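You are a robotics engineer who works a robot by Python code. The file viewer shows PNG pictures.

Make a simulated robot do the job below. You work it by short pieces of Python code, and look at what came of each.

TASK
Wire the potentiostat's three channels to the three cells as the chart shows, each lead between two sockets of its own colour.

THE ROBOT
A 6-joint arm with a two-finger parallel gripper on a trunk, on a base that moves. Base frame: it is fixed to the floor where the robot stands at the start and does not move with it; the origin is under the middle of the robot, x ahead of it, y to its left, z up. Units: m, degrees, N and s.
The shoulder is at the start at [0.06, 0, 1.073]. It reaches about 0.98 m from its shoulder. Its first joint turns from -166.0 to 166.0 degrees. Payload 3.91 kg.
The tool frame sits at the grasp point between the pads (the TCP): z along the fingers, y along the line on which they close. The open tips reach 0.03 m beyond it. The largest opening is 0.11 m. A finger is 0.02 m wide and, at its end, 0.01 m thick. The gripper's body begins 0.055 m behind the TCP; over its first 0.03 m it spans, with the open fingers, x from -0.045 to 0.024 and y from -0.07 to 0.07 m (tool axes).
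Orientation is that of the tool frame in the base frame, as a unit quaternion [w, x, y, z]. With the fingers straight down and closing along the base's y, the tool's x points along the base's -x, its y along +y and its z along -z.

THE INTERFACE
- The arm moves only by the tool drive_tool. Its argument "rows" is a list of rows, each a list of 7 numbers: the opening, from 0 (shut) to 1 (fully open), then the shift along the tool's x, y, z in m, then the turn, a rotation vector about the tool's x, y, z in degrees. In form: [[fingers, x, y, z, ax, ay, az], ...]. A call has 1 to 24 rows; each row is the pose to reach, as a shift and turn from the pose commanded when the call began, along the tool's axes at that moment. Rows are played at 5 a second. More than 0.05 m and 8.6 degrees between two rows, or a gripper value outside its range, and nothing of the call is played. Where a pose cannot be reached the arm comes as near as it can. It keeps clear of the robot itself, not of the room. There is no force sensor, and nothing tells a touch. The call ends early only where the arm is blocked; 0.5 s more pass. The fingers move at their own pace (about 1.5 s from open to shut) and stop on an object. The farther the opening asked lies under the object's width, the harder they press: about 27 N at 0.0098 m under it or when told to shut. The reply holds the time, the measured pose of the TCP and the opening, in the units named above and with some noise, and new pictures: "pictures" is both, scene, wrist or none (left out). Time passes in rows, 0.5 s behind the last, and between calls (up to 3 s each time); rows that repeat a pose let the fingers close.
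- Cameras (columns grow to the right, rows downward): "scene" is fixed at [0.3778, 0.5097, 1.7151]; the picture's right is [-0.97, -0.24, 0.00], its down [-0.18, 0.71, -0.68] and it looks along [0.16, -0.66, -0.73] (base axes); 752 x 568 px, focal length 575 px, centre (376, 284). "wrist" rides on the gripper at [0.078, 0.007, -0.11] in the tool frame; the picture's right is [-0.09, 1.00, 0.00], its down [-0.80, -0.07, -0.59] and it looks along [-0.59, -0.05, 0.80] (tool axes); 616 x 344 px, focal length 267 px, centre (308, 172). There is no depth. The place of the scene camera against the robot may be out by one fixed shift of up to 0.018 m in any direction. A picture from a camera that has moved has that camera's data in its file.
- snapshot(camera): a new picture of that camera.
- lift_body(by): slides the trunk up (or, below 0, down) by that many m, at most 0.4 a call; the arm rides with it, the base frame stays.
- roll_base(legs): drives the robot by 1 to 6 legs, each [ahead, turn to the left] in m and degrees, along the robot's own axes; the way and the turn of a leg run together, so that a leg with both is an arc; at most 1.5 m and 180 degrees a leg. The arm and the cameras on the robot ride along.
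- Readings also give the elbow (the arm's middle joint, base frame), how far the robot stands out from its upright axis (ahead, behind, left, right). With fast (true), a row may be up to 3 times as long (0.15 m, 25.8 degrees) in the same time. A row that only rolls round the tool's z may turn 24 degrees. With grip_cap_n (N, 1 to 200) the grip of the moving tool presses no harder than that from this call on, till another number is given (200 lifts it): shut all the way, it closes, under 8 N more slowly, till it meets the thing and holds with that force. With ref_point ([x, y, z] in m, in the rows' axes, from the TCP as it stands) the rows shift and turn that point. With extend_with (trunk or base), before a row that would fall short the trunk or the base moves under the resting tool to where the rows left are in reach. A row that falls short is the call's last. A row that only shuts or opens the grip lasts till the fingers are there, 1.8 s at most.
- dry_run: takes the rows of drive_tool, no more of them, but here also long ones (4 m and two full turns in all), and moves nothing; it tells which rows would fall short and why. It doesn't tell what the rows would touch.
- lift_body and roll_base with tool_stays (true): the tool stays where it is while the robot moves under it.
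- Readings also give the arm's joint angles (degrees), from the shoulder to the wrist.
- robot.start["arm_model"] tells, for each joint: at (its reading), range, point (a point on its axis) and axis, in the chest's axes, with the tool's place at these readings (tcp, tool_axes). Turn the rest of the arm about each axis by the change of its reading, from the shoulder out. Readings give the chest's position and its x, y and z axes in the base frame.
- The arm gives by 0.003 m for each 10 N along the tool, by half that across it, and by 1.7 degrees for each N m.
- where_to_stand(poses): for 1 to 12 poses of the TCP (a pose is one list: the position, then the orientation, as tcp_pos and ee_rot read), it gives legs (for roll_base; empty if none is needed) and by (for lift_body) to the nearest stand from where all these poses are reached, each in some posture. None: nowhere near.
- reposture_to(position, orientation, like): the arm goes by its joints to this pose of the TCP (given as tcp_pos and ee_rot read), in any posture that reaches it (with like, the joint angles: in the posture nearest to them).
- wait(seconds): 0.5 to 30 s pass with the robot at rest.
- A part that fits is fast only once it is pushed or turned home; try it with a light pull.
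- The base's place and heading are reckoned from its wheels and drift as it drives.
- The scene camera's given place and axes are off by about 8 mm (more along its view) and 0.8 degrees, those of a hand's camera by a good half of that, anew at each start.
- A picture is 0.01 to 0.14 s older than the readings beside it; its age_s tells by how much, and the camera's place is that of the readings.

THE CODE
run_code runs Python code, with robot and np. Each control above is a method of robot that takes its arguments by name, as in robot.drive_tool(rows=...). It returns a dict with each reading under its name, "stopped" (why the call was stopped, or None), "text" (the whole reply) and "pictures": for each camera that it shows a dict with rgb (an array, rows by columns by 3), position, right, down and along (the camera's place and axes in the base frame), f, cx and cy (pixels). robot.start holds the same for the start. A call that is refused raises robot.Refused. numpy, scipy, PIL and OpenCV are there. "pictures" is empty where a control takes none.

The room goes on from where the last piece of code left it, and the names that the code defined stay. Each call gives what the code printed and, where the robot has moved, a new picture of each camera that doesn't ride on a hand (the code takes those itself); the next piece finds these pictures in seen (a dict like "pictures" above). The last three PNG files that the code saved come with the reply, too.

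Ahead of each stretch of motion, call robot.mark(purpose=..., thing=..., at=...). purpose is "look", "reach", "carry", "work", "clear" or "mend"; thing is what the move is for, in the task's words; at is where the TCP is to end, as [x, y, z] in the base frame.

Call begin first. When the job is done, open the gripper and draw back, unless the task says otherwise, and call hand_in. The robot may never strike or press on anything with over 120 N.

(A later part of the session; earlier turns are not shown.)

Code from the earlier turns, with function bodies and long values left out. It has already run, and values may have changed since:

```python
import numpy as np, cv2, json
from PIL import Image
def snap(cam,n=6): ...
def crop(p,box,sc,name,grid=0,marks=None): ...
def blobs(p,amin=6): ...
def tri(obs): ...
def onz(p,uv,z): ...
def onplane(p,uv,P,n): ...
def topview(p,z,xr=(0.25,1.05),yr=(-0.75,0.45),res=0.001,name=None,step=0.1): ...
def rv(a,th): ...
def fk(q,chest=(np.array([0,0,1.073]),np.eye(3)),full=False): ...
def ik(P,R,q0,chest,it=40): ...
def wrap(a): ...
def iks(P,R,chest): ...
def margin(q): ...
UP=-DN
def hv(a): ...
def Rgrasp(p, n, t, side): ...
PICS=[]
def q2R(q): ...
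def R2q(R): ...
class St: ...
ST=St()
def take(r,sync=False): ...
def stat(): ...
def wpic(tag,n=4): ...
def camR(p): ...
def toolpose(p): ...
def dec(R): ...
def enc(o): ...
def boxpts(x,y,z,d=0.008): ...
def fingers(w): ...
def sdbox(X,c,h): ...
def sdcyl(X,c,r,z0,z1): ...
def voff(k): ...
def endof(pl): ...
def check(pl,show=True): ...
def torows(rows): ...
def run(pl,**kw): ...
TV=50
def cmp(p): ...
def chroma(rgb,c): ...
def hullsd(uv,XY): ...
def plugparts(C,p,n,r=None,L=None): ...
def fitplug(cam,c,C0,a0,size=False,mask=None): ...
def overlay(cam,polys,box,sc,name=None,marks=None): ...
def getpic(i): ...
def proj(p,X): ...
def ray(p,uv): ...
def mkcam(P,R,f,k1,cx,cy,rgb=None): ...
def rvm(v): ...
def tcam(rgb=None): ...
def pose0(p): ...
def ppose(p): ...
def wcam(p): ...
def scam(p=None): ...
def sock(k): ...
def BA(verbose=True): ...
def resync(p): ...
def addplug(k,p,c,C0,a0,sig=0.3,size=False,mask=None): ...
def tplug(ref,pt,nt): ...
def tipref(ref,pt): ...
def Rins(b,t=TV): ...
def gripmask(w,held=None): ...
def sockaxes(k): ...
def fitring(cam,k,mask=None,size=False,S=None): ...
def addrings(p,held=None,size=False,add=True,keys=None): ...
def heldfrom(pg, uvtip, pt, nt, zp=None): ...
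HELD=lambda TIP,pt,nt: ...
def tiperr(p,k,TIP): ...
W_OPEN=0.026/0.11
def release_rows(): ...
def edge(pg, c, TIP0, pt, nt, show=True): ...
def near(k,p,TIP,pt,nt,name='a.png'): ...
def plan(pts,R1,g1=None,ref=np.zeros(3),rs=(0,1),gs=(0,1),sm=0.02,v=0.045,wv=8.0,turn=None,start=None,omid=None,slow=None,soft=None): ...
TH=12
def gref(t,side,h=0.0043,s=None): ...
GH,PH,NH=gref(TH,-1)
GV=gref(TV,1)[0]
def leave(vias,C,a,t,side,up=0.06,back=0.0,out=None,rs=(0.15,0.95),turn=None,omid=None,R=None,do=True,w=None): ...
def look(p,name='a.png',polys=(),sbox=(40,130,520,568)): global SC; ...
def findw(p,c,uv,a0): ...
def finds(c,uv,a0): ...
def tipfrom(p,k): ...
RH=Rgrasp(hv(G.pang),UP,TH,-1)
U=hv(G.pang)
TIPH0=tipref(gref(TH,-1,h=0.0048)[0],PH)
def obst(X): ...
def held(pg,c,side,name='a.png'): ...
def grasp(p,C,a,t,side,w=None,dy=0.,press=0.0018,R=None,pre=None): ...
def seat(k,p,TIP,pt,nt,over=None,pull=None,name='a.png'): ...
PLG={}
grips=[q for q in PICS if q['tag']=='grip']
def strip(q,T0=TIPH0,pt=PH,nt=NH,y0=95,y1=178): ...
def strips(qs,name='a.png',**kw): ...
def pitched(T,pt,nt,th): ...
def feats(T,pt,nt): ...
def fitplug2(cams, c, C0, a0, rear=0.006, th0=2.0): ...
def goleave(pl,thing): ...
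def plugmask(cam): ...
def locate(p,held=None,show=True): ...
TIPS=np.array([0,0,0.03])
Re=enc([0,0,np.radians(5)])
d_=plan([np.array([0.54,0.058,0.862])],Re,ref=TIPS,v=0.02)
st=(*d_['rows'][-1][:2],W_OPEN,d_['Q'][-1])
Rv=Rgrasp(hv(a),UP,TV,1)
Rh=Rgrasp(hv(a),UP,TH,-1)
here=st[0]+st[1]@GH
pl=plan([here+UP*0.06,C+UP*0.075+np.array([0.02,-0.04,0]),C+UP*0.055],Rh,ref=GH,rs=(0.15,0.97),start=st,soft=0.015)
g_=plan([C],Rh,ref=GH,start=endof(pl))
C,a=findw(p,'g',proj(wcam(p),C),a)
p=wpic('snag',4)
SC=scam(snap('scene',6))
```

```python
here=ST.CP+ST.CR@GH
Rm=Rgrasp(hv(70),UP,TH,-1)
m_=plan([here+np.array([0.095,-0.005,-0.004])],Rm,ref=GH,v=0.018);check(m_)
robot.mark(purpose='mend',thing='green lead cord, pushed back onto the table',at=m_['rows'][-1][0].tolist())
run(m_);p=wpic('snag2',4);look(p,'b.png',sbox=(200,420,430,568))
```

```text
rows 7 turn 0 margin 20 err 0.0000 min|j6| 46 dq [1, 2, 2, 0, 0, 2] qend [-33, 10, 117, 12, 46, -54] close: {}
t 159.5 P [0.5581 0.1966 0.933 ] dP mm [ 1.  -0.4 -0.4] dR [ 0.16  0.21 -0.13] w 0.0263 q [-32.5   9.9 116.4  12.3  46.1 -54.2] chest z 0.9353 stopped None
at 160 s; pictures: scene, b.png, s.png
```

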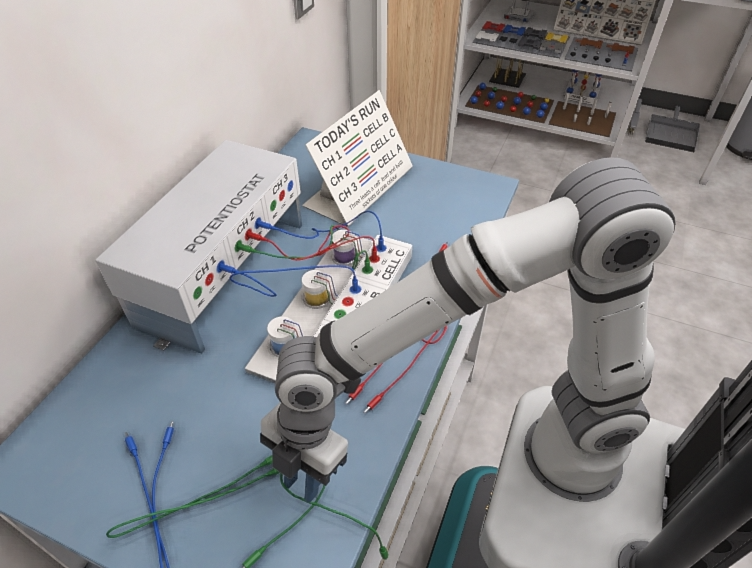

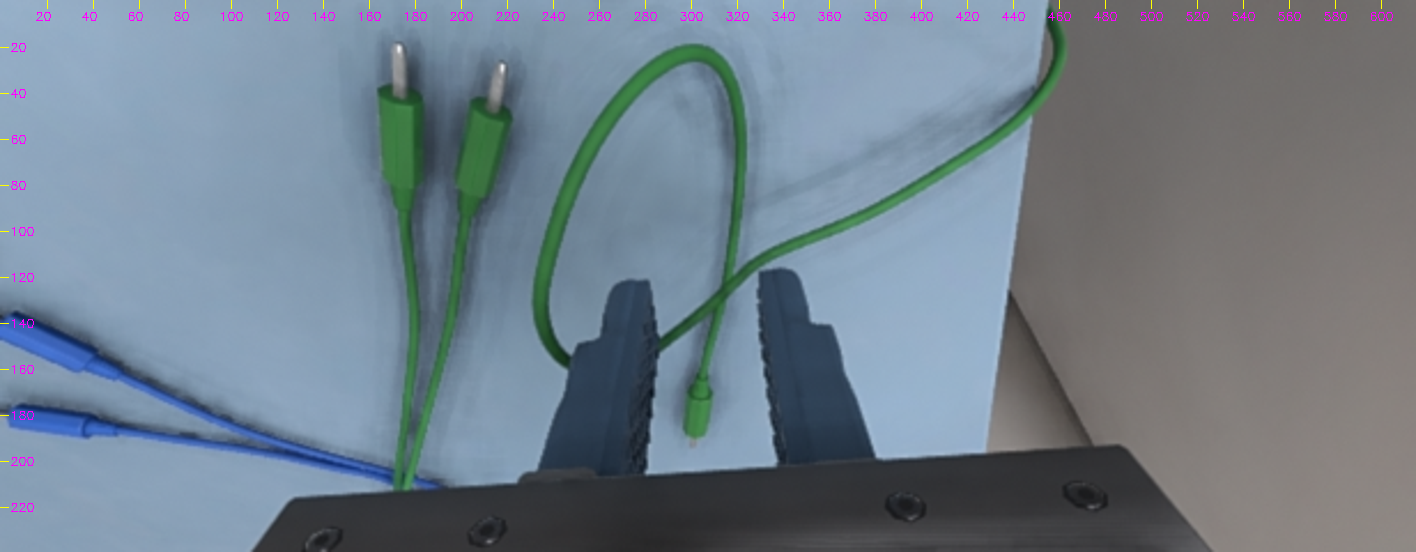

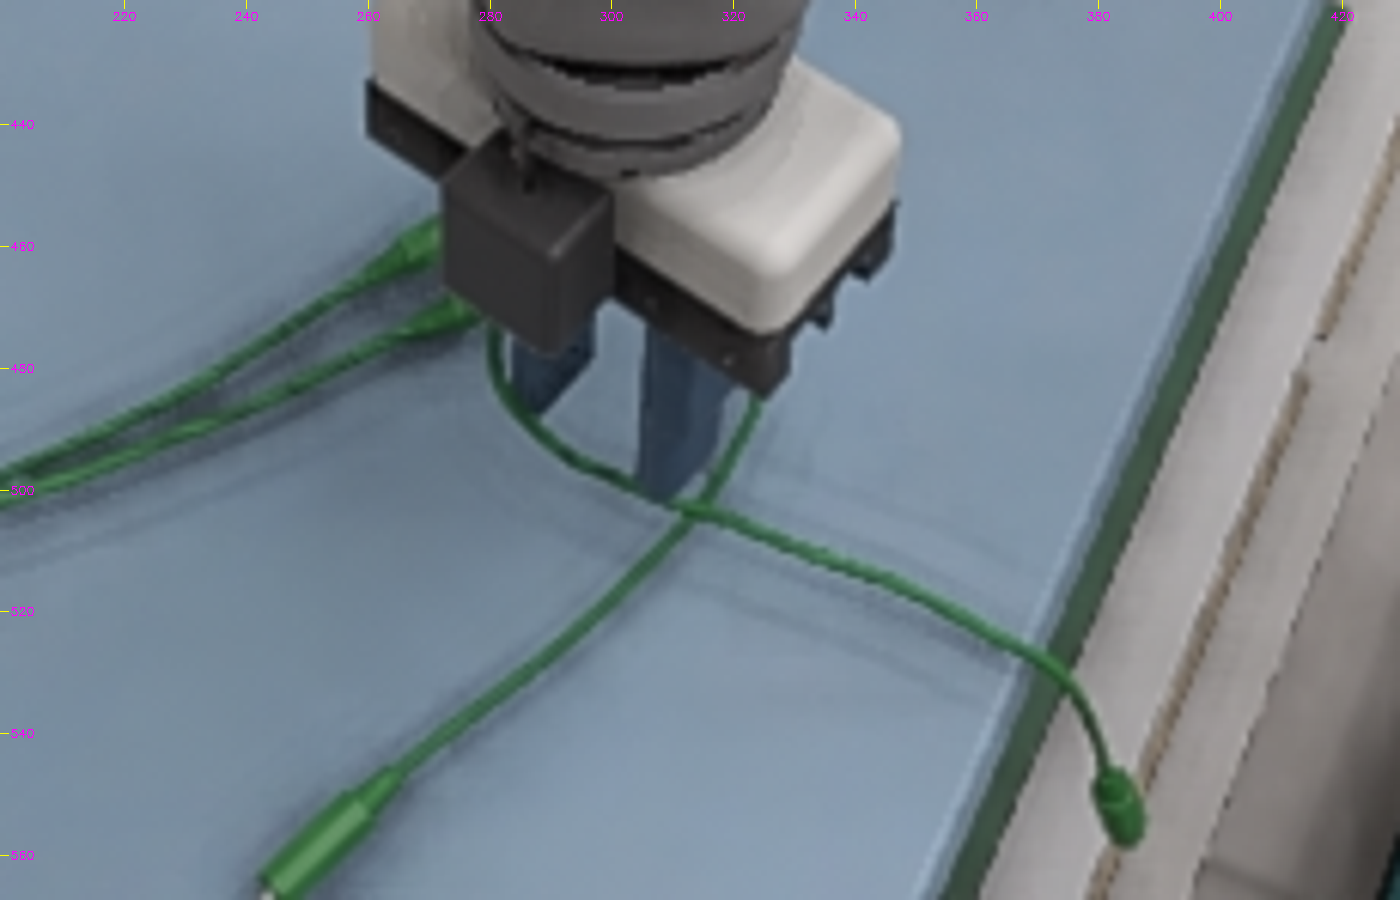

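```python
C,a=findw(p,'g',(303,178),60);finds('g',(252,558),58)
Rh=Rgrasp(hv(a),UP,TH,-1);here=ST.CP+ST.CR@GH
m_=plan([C+UP*0.036],Rh,ref=GH,v=0.025);check(m_)
ST.thing='green lead plug';robot.mark(purpose='reach',thing=ST.thing,at=(C-Rh@GH).tolist())
run(m_);p=wpic('N pre',4);look(p,'b.png',polys=plugparts(C,hv(a),UP),sbox=(200,420,430,568))
```

```text
wrist [0.6054 0.2945 0.8554] 59.5 0.963
scene [0.6063 0.2942 0.8554] 59.5 0.943
rows 6 turn 0 margin 31 err 0.0000 min|j6| 45 dq [2, 2, 3, 1, 0, 5] qend [-41, 21, 104, 8, 45, -33] close: {}
t 161.4 P [0.6027 0.2883 0.919 ] dP mm [ 0.8 -0.2  0.6] dR [-0.1   0.17  0.15] w 0.0263 q [-40.7  20.8 103.2   7.6  45.9 -32.7] chest z 0.9353 stopped None
at 162 s; pictures: scene, b.png, s.png
```

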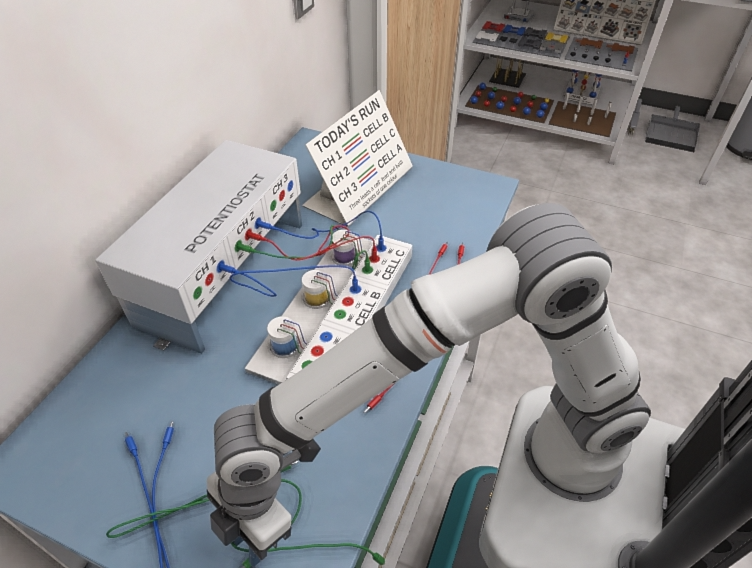

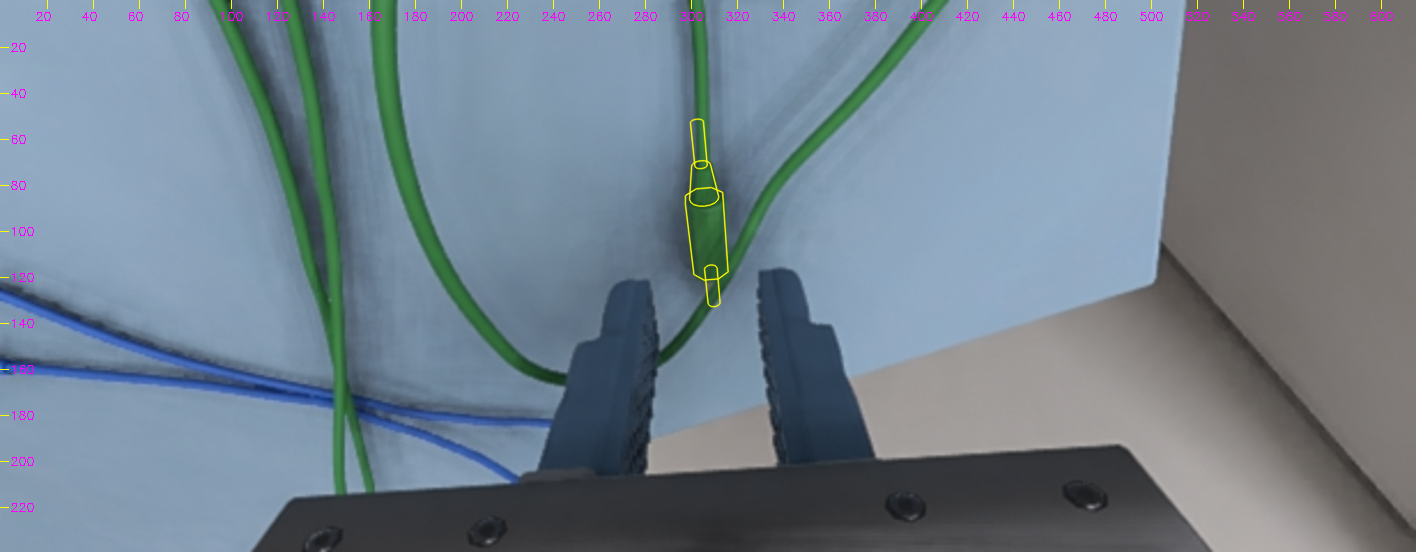

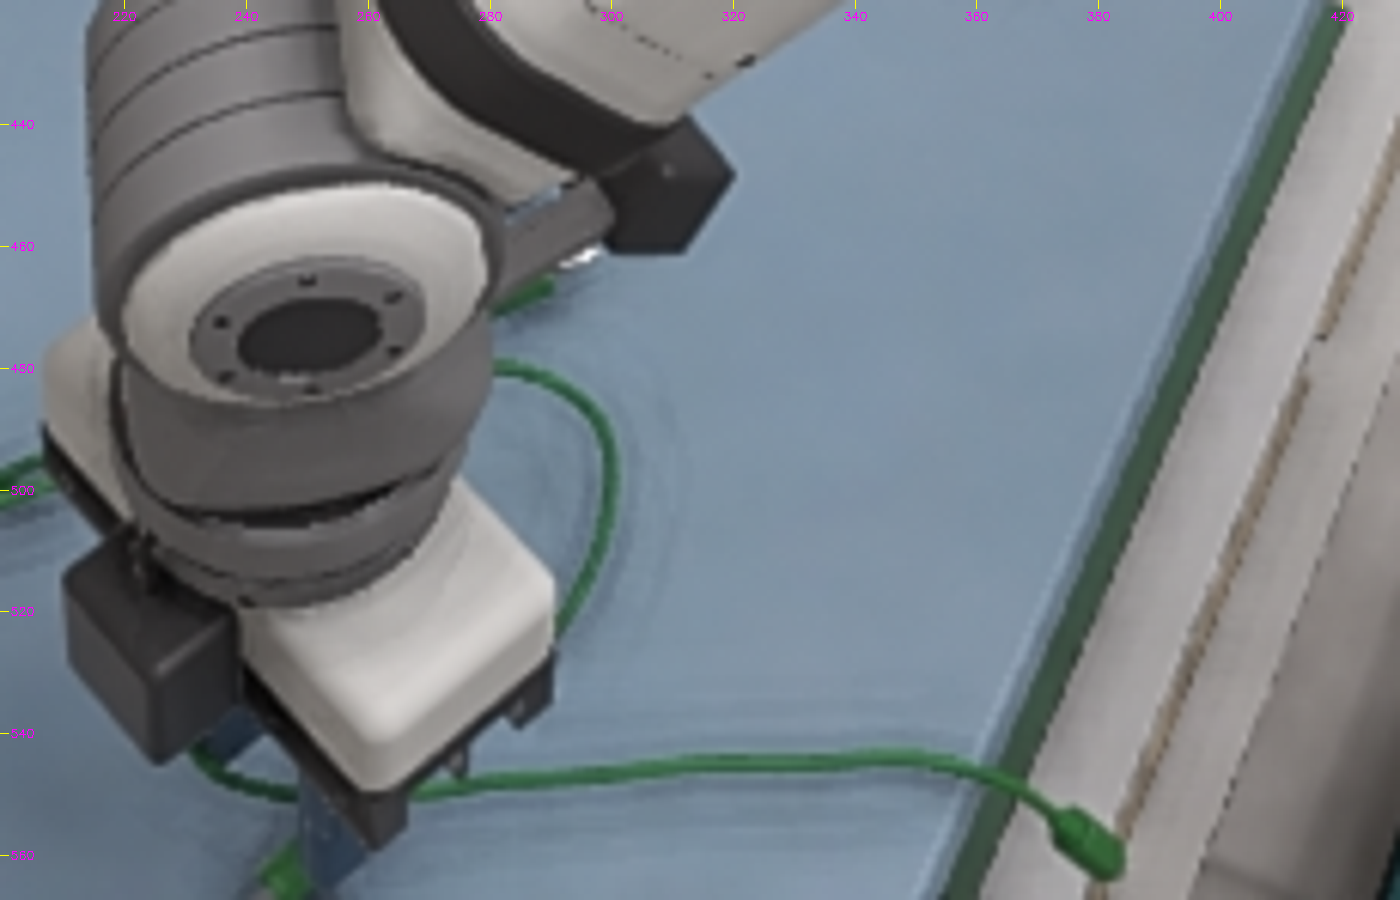

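```python
tag={q['tag']:q for q in PICS}
ims=[crop(tag[n],(215,105,345,205),6,None,10) for n in ('snag','snag2','N pre')]
Image.fromarray(np.vstack([np.hstack(ims[:2]),np.hstack([ims[2],ims[2]*0])])).save('a.png')
P,R=ppose(p)
polys=[P+boxpts((-.01,.01),(s*.013,s*.0235) if s>0 else (s*.0235,s*.013),(0.012,.03),1)@R.T for s in(-1,1)]
overlay(SC,polys+plugparts(C,hv(a),UP),(215,525,295,568),18,'b.png')
# trace cord: pair wrist rays with the scene curve
cam=wcam(p)
cur=np.array([(229.5,541),(232,545),(237,548),(243,549.7),(248,550.5),(268,550.3),(275,548.7),(290,547),(310,545),(330,544.3),(345,544),(360,546)])
cs=np.stack([np.interp(np.linspace(0,11,300),np.arange(12),cur[:,i]) for i in(0,1)],1)
for uw in [(235,163),(245,164),(287,155),(300,141),(312,125),(322,106),(333,85),(350,65),(380,34),(405,3)]:
    rs_=[tri([(cam,uw),(SC,u)]) for u in cs];j=int(np.argmin([np.linalg.norm(r[1][0]) for r in rs_]));X=rs_[j][0]
    print(uw,np.round(cs[j],1),'err %.1f'%np.linalg.norm(rs_[j][1][0]),X,'tool',np.round(R.T@(X-P)*1e3,1))
```

```text
(235, 163) [229.5 541. ] err 16.8 [0.6422 0.284  0.8966] tool [-11.3 -36.2  25.3]
(245, 164) [229.5 541. ] err 12.3 [0.6394 0.2863 0.8981] tool [-12.3 -32.7  23.9]
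(287, 155) [235.1 546.9] err 0.1 [0.6226 0.2955 0.8965] tool [-11.4 -13.5  25.3]
(300, 141) [243.5 549.8] err 0.1 [0.612  0.2949 0.891 ] tool [-4.5 -4.7 29.6]
(312, 125) [252.6 550.5] err 0.0 [0.6008 0.2918 0.8868] tool [ 4.5  3.4 32. ]
(322, 106) [261.4 550.4] err 0.2 [0.5906 0.2875 0.8811] tool [14.4 10.  35.7]
(333, 85) [271.4 549.5] err 0.0 [0.5792 0.2821 0.8764] tool [25.6 17.1 38.2]
(350, 65) [282.1 547.9] err 0.1 [0.5655 0.2769 0.877 ] tool [36.7 26.4 35.3]
(380, 34) [297.2 546.3] err 0.1 [0.5458 0.2707 0.8784] tool [51.3 40.2 30.8]
(405, 3) [308.9 545.1] err 0.4 [0.5309 0.2652 0.8772] tool [63.6 50.3 29.4]
at 162 s; pictures: a.png, b.png
```

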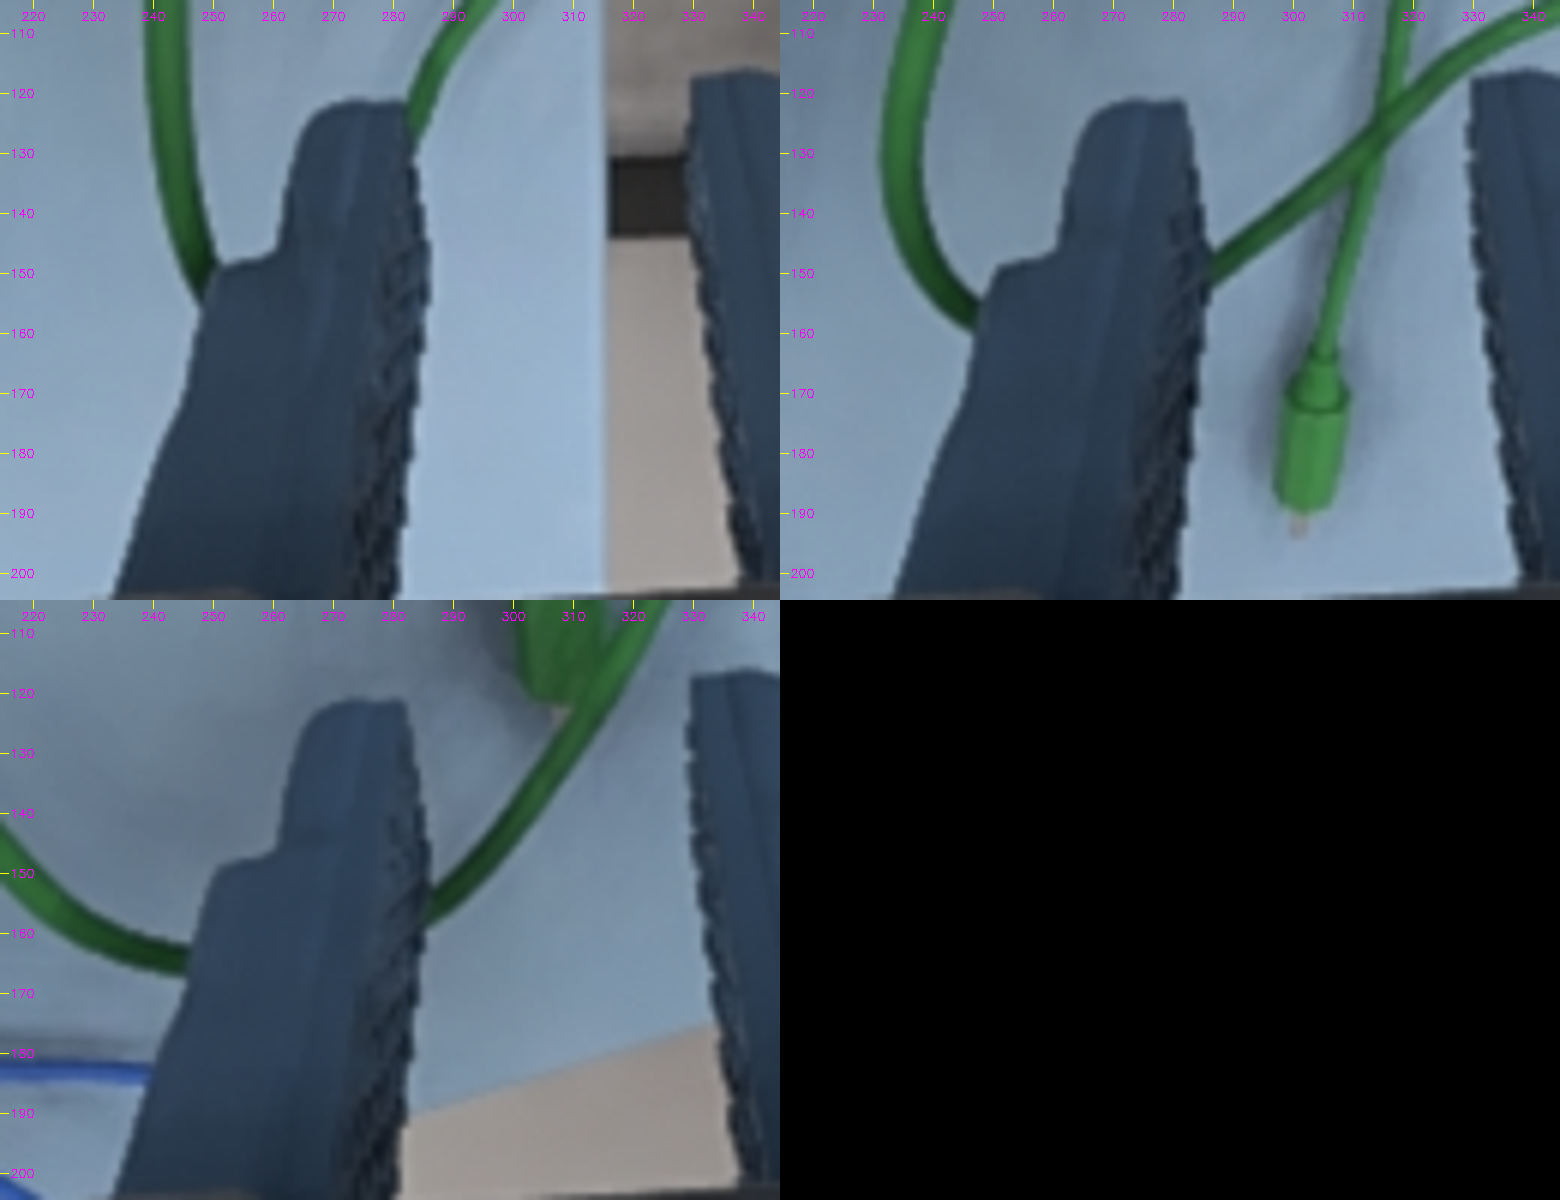

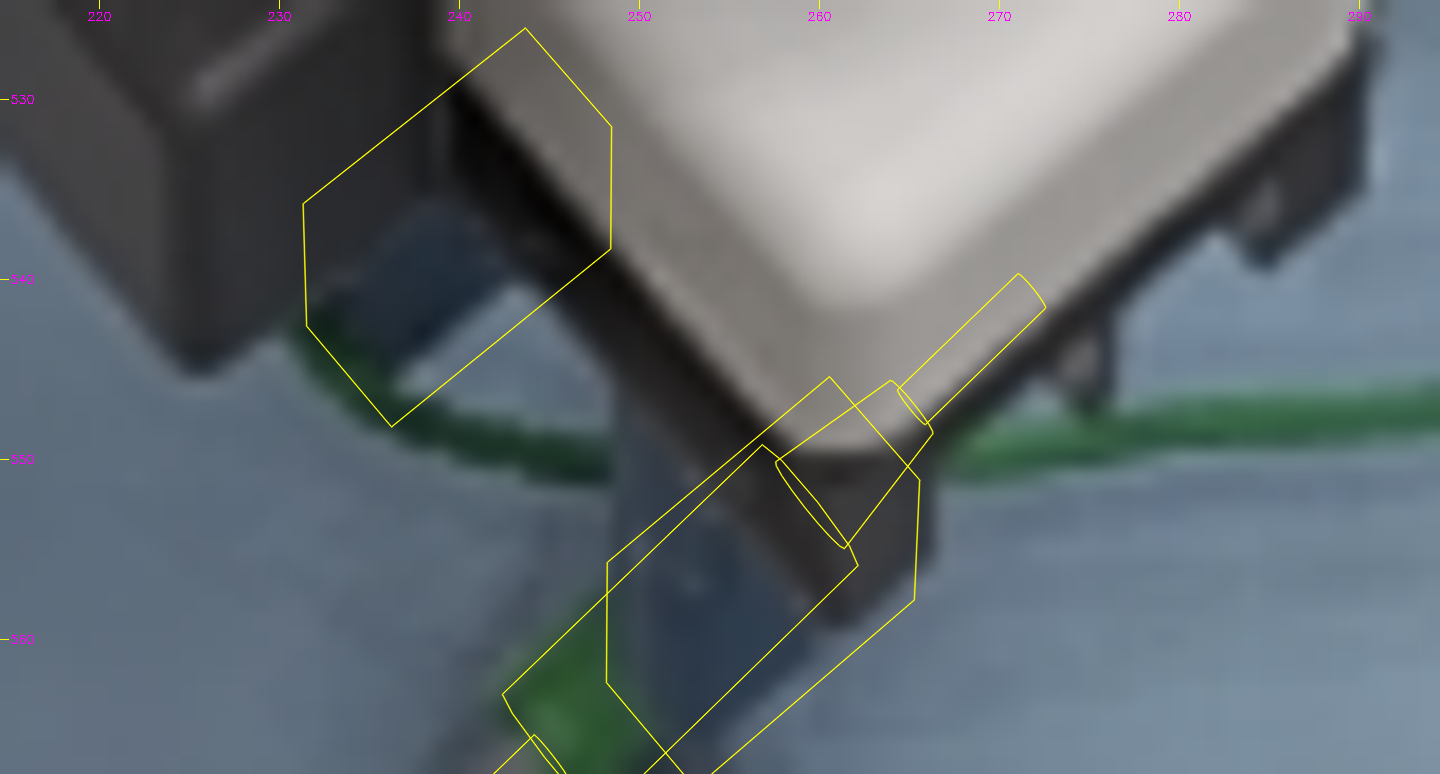

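```python
Rs=enc([0,0,np.radians(45)]);here=ST.CP+ST.CR@TIPS
m_=plan([here+np.array([0.05,-0.05,0.005]),np.array([0.715,0.115,0.882])],Rs,ref=TIPS,v=0.022);check(m_)
robot.mark(purpose='mend',thing='green lead, hanging plug drawn back onto the table',at=m_['rows'][-1][0].tolist())
run(m_);p=wpic('snag3',4);look(p,'b.png',sbox=(120,380,400,568))
```

```text
rows 11 turn 0 margin 44 err 0.0000 min|j6| 46 dq [2, 1, 2, 1, 2, 0] qend [-22, 30, 89, 0, 61, -32] close: {}
t 164.3 P [0.716  0.1154 0.912 ] dP mm [1.  0.4 0. ] dR [ 0.19 -0.17  0.18] w 0.0264 q [-21.8  30.3  88.5   0.3  61.1 -32.5] chest z 0.9353 stopped None
at 164 s; pictures: scene, b.png, s.png
```

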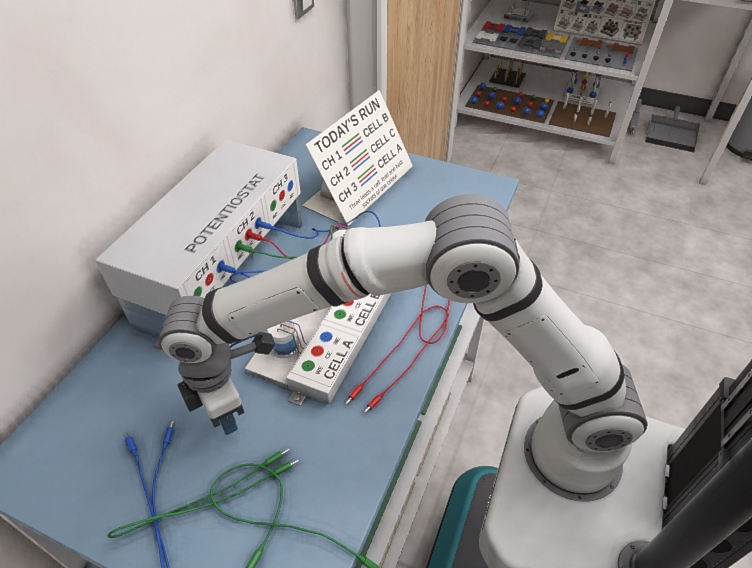

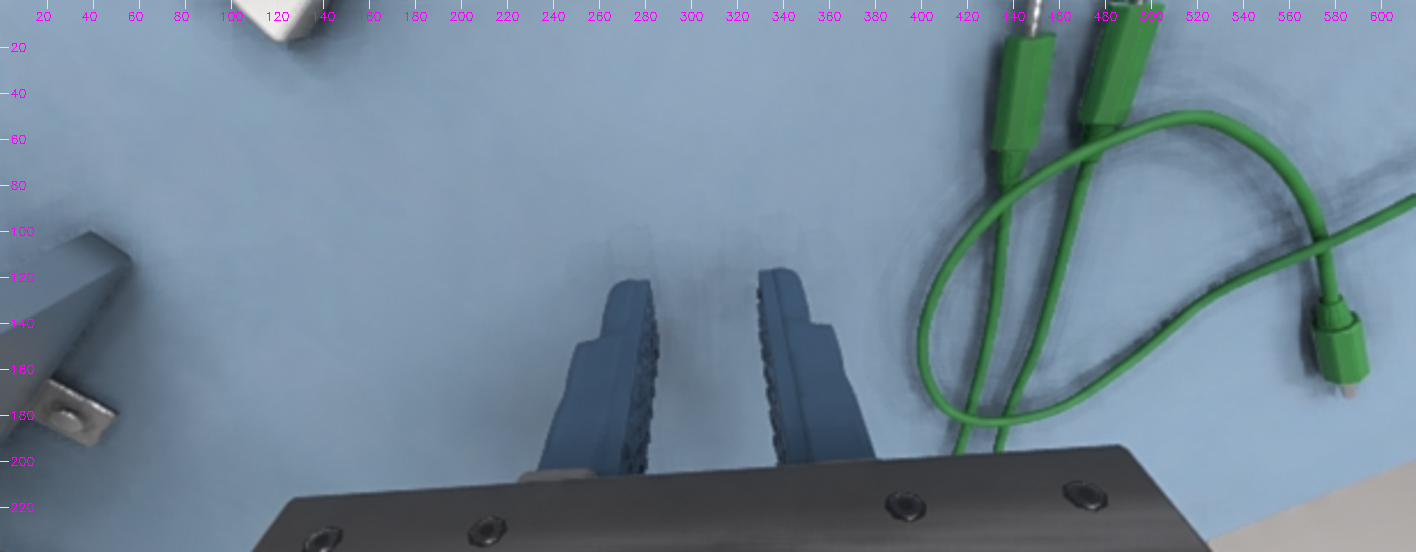

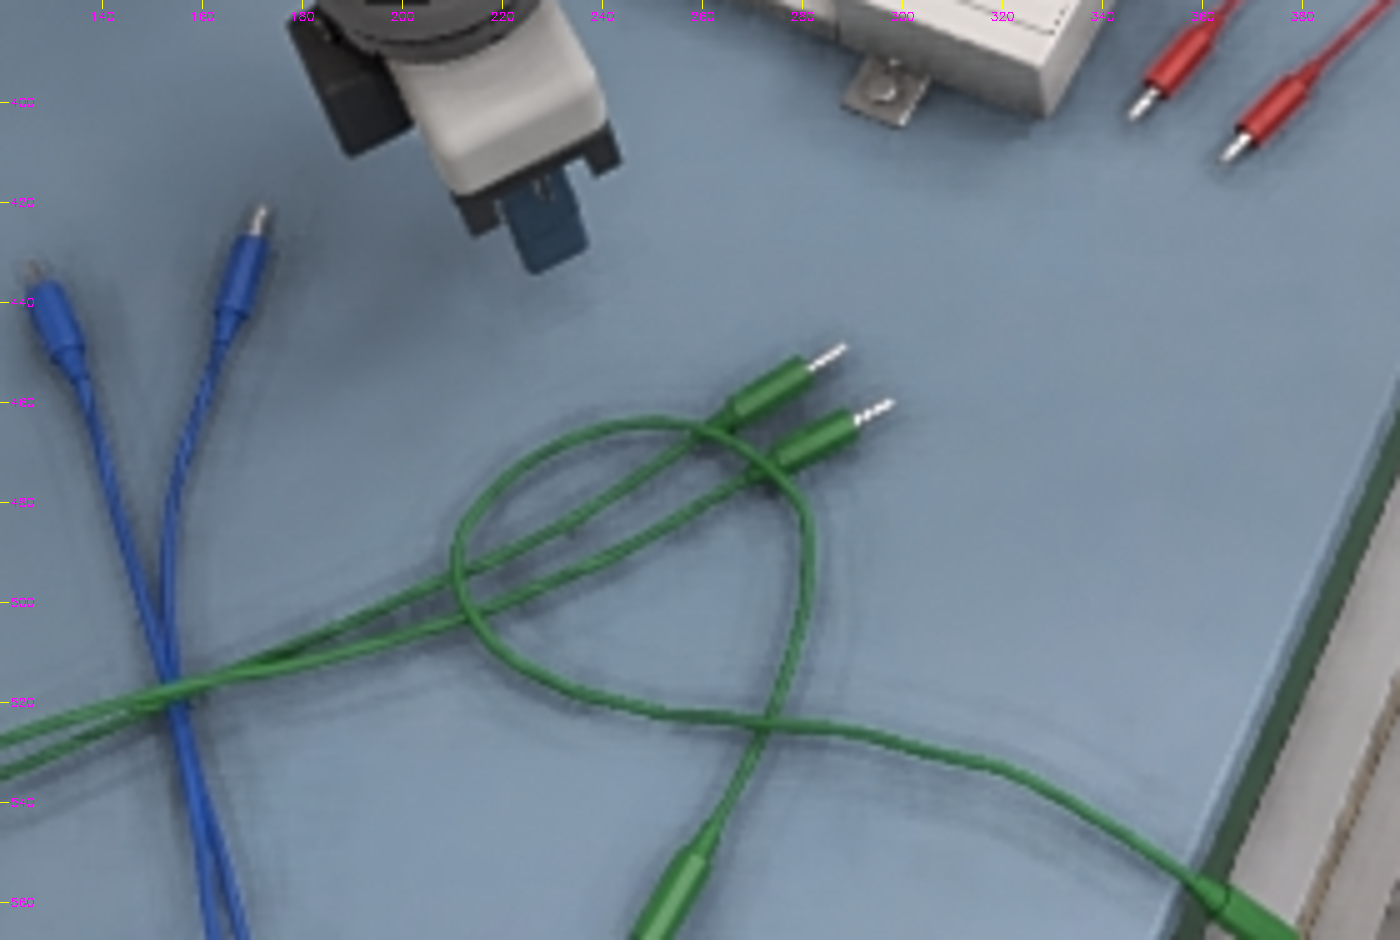

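```python
C,a=findw(p,'g',(581,150),75)
Rh=Rgrasp(hv(a),UP,TH,-1);here=ST.CP+ST.CR@GH
m_=plan([here+np.array([-0.03,0.04,0.04]),C+UP*0.055],Rh,ref=GH);check(m_)
ST.thing='green lead plug';robot.mark(purpose='reach',thing=ST.thing,at=(C-Rh@GH).tolist())
run(m_);p=wpic('N pre2',4)
C,a=findw(p,'g',proj(wcam(p),C),a)
overlay(wcam(p),plugparts(C,hv(a),UP),(0,0,616,220),2.3,'a.png');
```

```text
wrist [0.6038 0.2945 0.8554] 78.9 0.916
rows 7 turn 0 margin 46 err 0.0000 min|j6| 51 dq [4, 3, 3, 2, 3, 5] qend [-39, 20, 101, 11, 51, -55] close: {}
t 166.2 P [0.6027 0.2886 0.9375] dP mm [0.3 0.9 0.1] dR [-0.33  0.15 -0.05] w 0.0264 q [-39.6  20.7 100.3  11.1  51.7 -54.5] chest z 0.9353 stopped None
wrist [0.6019 0.2955 0.8554] 78.8 0.982
at 166 s; pictures: scene, a.png
```

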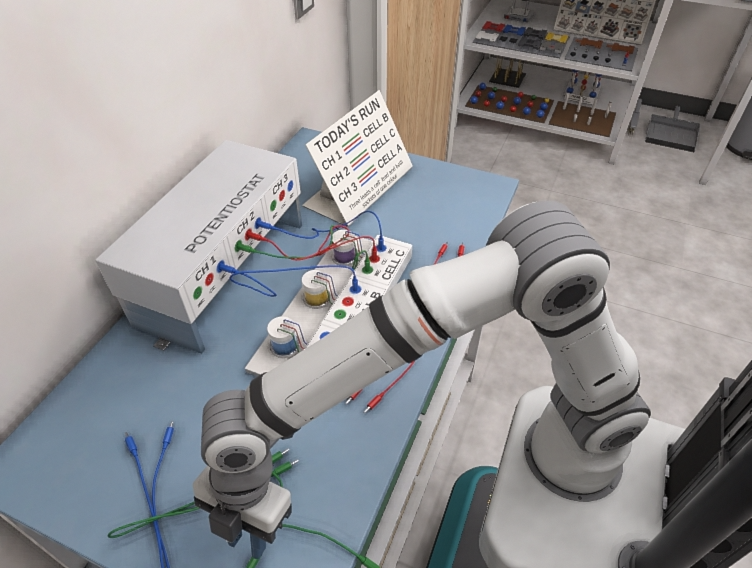

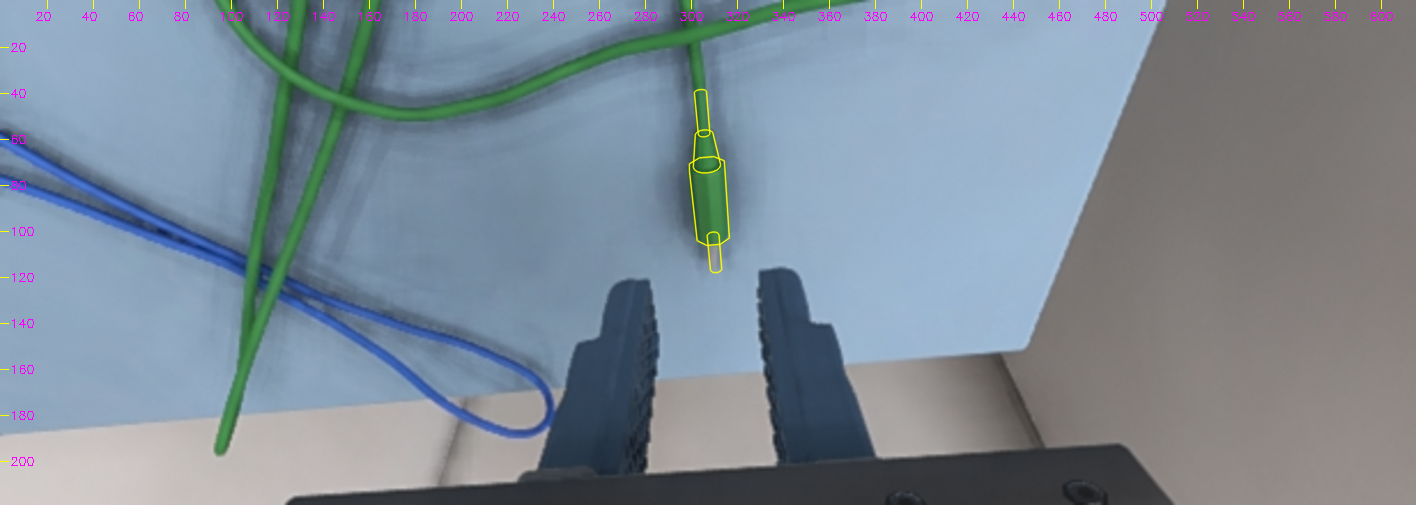

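```python
pg=grasp(p,C,a,TH,-1)
TIP=held(pg,'g',-1,'c.png');strips([grips[1],grips[2],pg],'b.png')
assert 0.0095<pg['w']<0.0106
S=sock('1g');here=ST.CP+ST.CR@TIP
pl=plan([here+np.array([0.05,-0.02,0.12]),np.array([0.745,0.12,1.04]),S-U*0.045+UP*0.045+hv(80)*-0.01],RH,ref=TIP,rs=(0.1,0.9),sm=0.025,v=0.04);check(pl)
robot.mark(purpose='carry',thing='green lead plug to channel 1 green socket',at=(S+U*0.014-RH@TIP).tolist())
run(pl);SC=scam(snap('scene',4));crop(SC,(140,250,420,568),3.5,'s.png',20);
```

```text
rows 3 turn 0 margin 43 err 0.0000 min|j6| 46 dq [0, 1, 1, 1, 3, 1] qend [-40, 23, 104, 12, 46, -56] close: {'f:table': 19}
rows 3 turn 0 margin 42 err 0.0000 min|j6| 44 dq [0, 1, 1, 0, 1, 0] qend [-40, 24, 105, 13, 44, -57] close: {'f:table': -1}
t 168.3 P [0.6017 0.2889 0.8813] dP mm [1.2 1.  0.6] dR [-0.32  0.15 -0.09] w 0.0101 q [-39.7  24.4 104.2  12.6  44.2 -56.5] chest z 0.9353 stopped None
corner height over table mm -0.1
axial shift mm -0.4 w 0.0101
rows 16 turn 0 margin 44 err 0.0000 min|j6| 46 dq [4, 1, 4, 2, 5, 8] qend [-6, 20, 82, -2, 66, 8] close: {'f:table': 16}
t 172.0 P [ 0.7405 -0.0441  1.0553] dP mm [ 0.6  1.  -0.9] dR [0.01 0.02 0.16] w 0.01 q [-6.5 20.6 81.4 -1.7 66.   8.1] chest z 0.9353 stopped None
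at 173 s; pictures: scene, c.png, b.png, s.png
```

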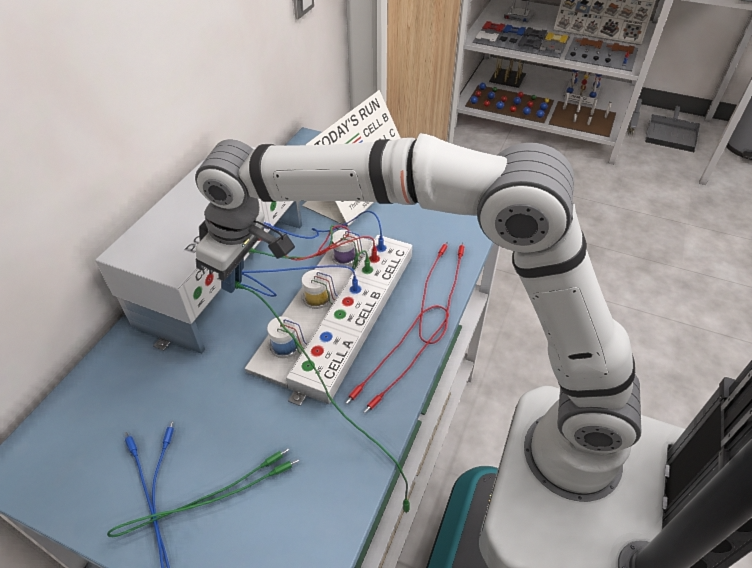

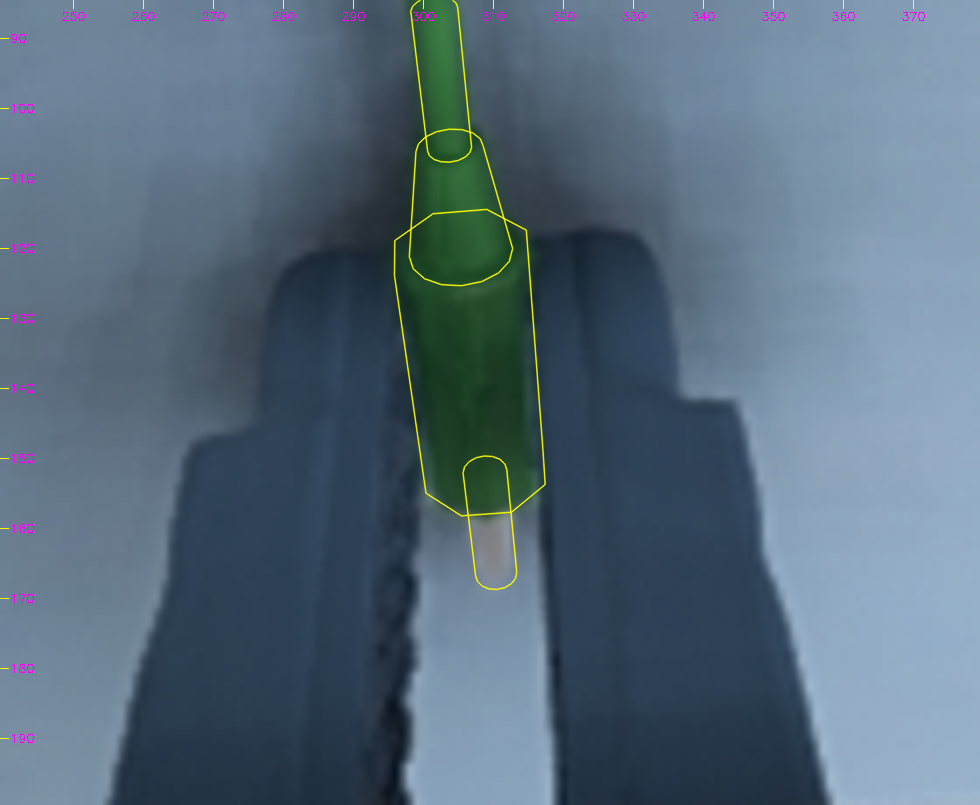

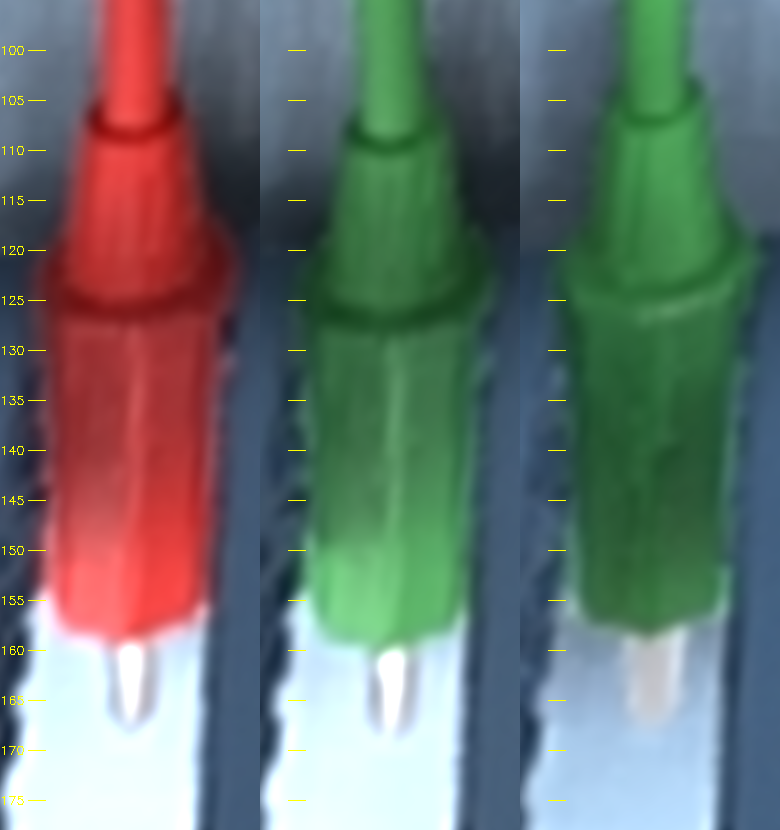

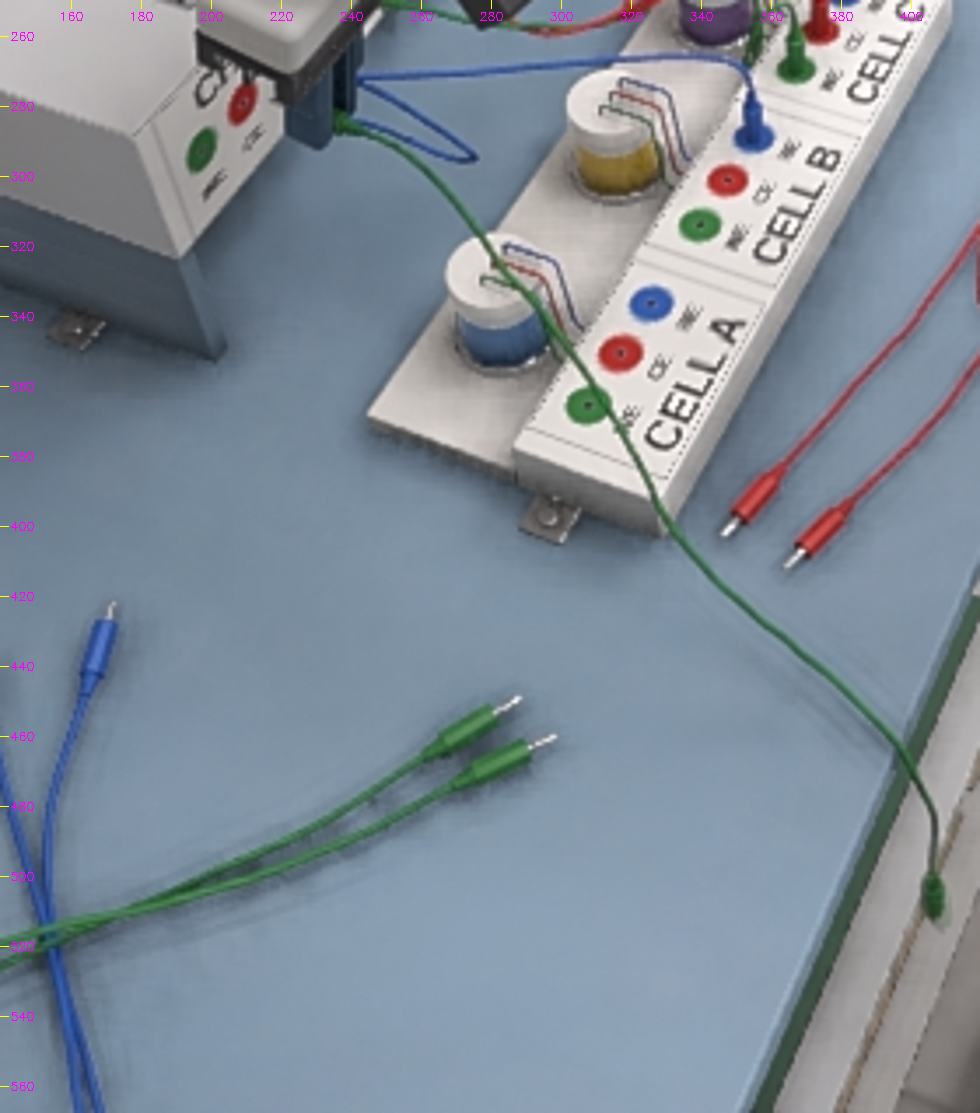

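```python
Rp=Rgrasp(hv(-3),UP,42,-1);here=ST.CP+ST.CR@TIP
pl=plan([np.array([0.81,0.05,1.07]),np.array([0.955,0.085,1.10])],Rp,ref=TIP,sm=0.025,v=0.025);check(pl)
assert pl['m']>5
robot.mark(purpose='mend',thing='green lead, hanging plug drawn back onto the table',at=pl['rows'][-1][0].tolist())
run(pl);SC=scam(snap('scene',4));crop(SC,(140,330,420,568),4.5,'s.png',20);
```

```text
rows 11 turn 0 margin 49 err 0.0000 min|j6| 46 dq [2, 3, 5, 2, 3, 2] qend [-19, 35, 58, -12, 46, 18] close: {}
t 175.8 P [0.9152 0.0863 1.1061] dP mm [ 2.  -0.9 -0.3] dR [-0.09 -0.2   0.02] w 0.01 q [-18.8  35.1  58.1 -12.1  46.   18.1] chest z 0.9353 stopped None
at 176 s; pictures: scene, s.png
```

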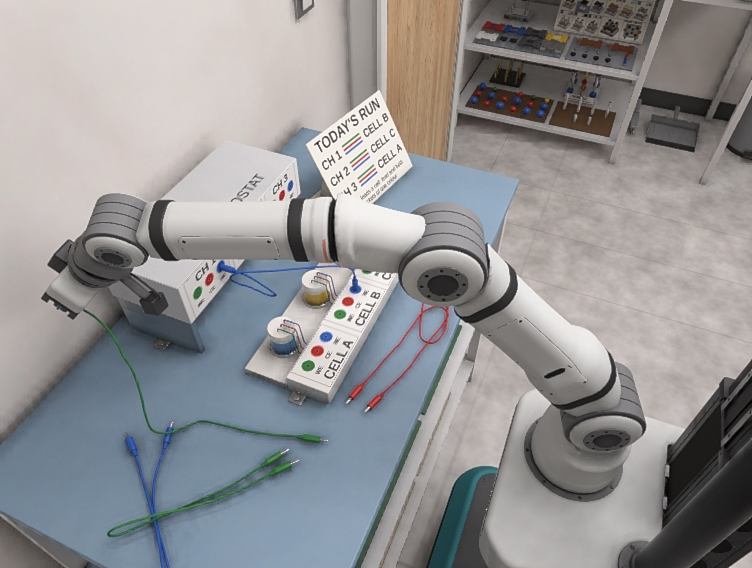

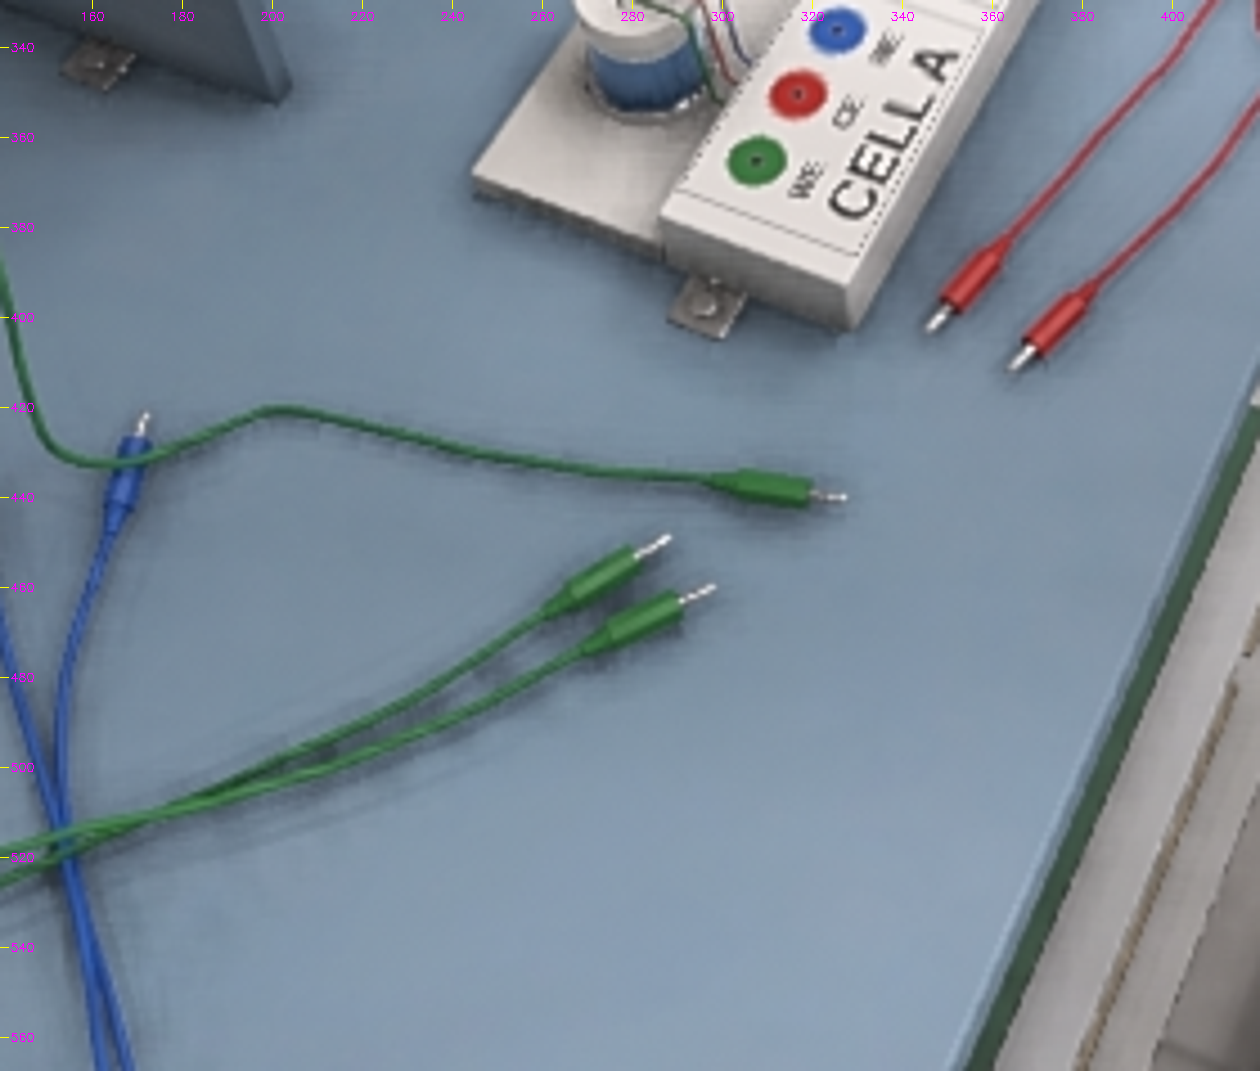

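```python
import inspect
p=wpic('resume');look(p,'a.png',HELD(TIP,PH,NH))
print(ST.CP,ST.q,ST.g,TIP,TIPH0)
```

```text
[0.9132 0.0872 1.1064] [-18.8  35.1  58.1 -12.1  46.   18.1] 0.0 [-0.0268  0.      0.0328] [-0.0272  0.      0.0329]
at 176 s; pictures: a.png, s.png
```

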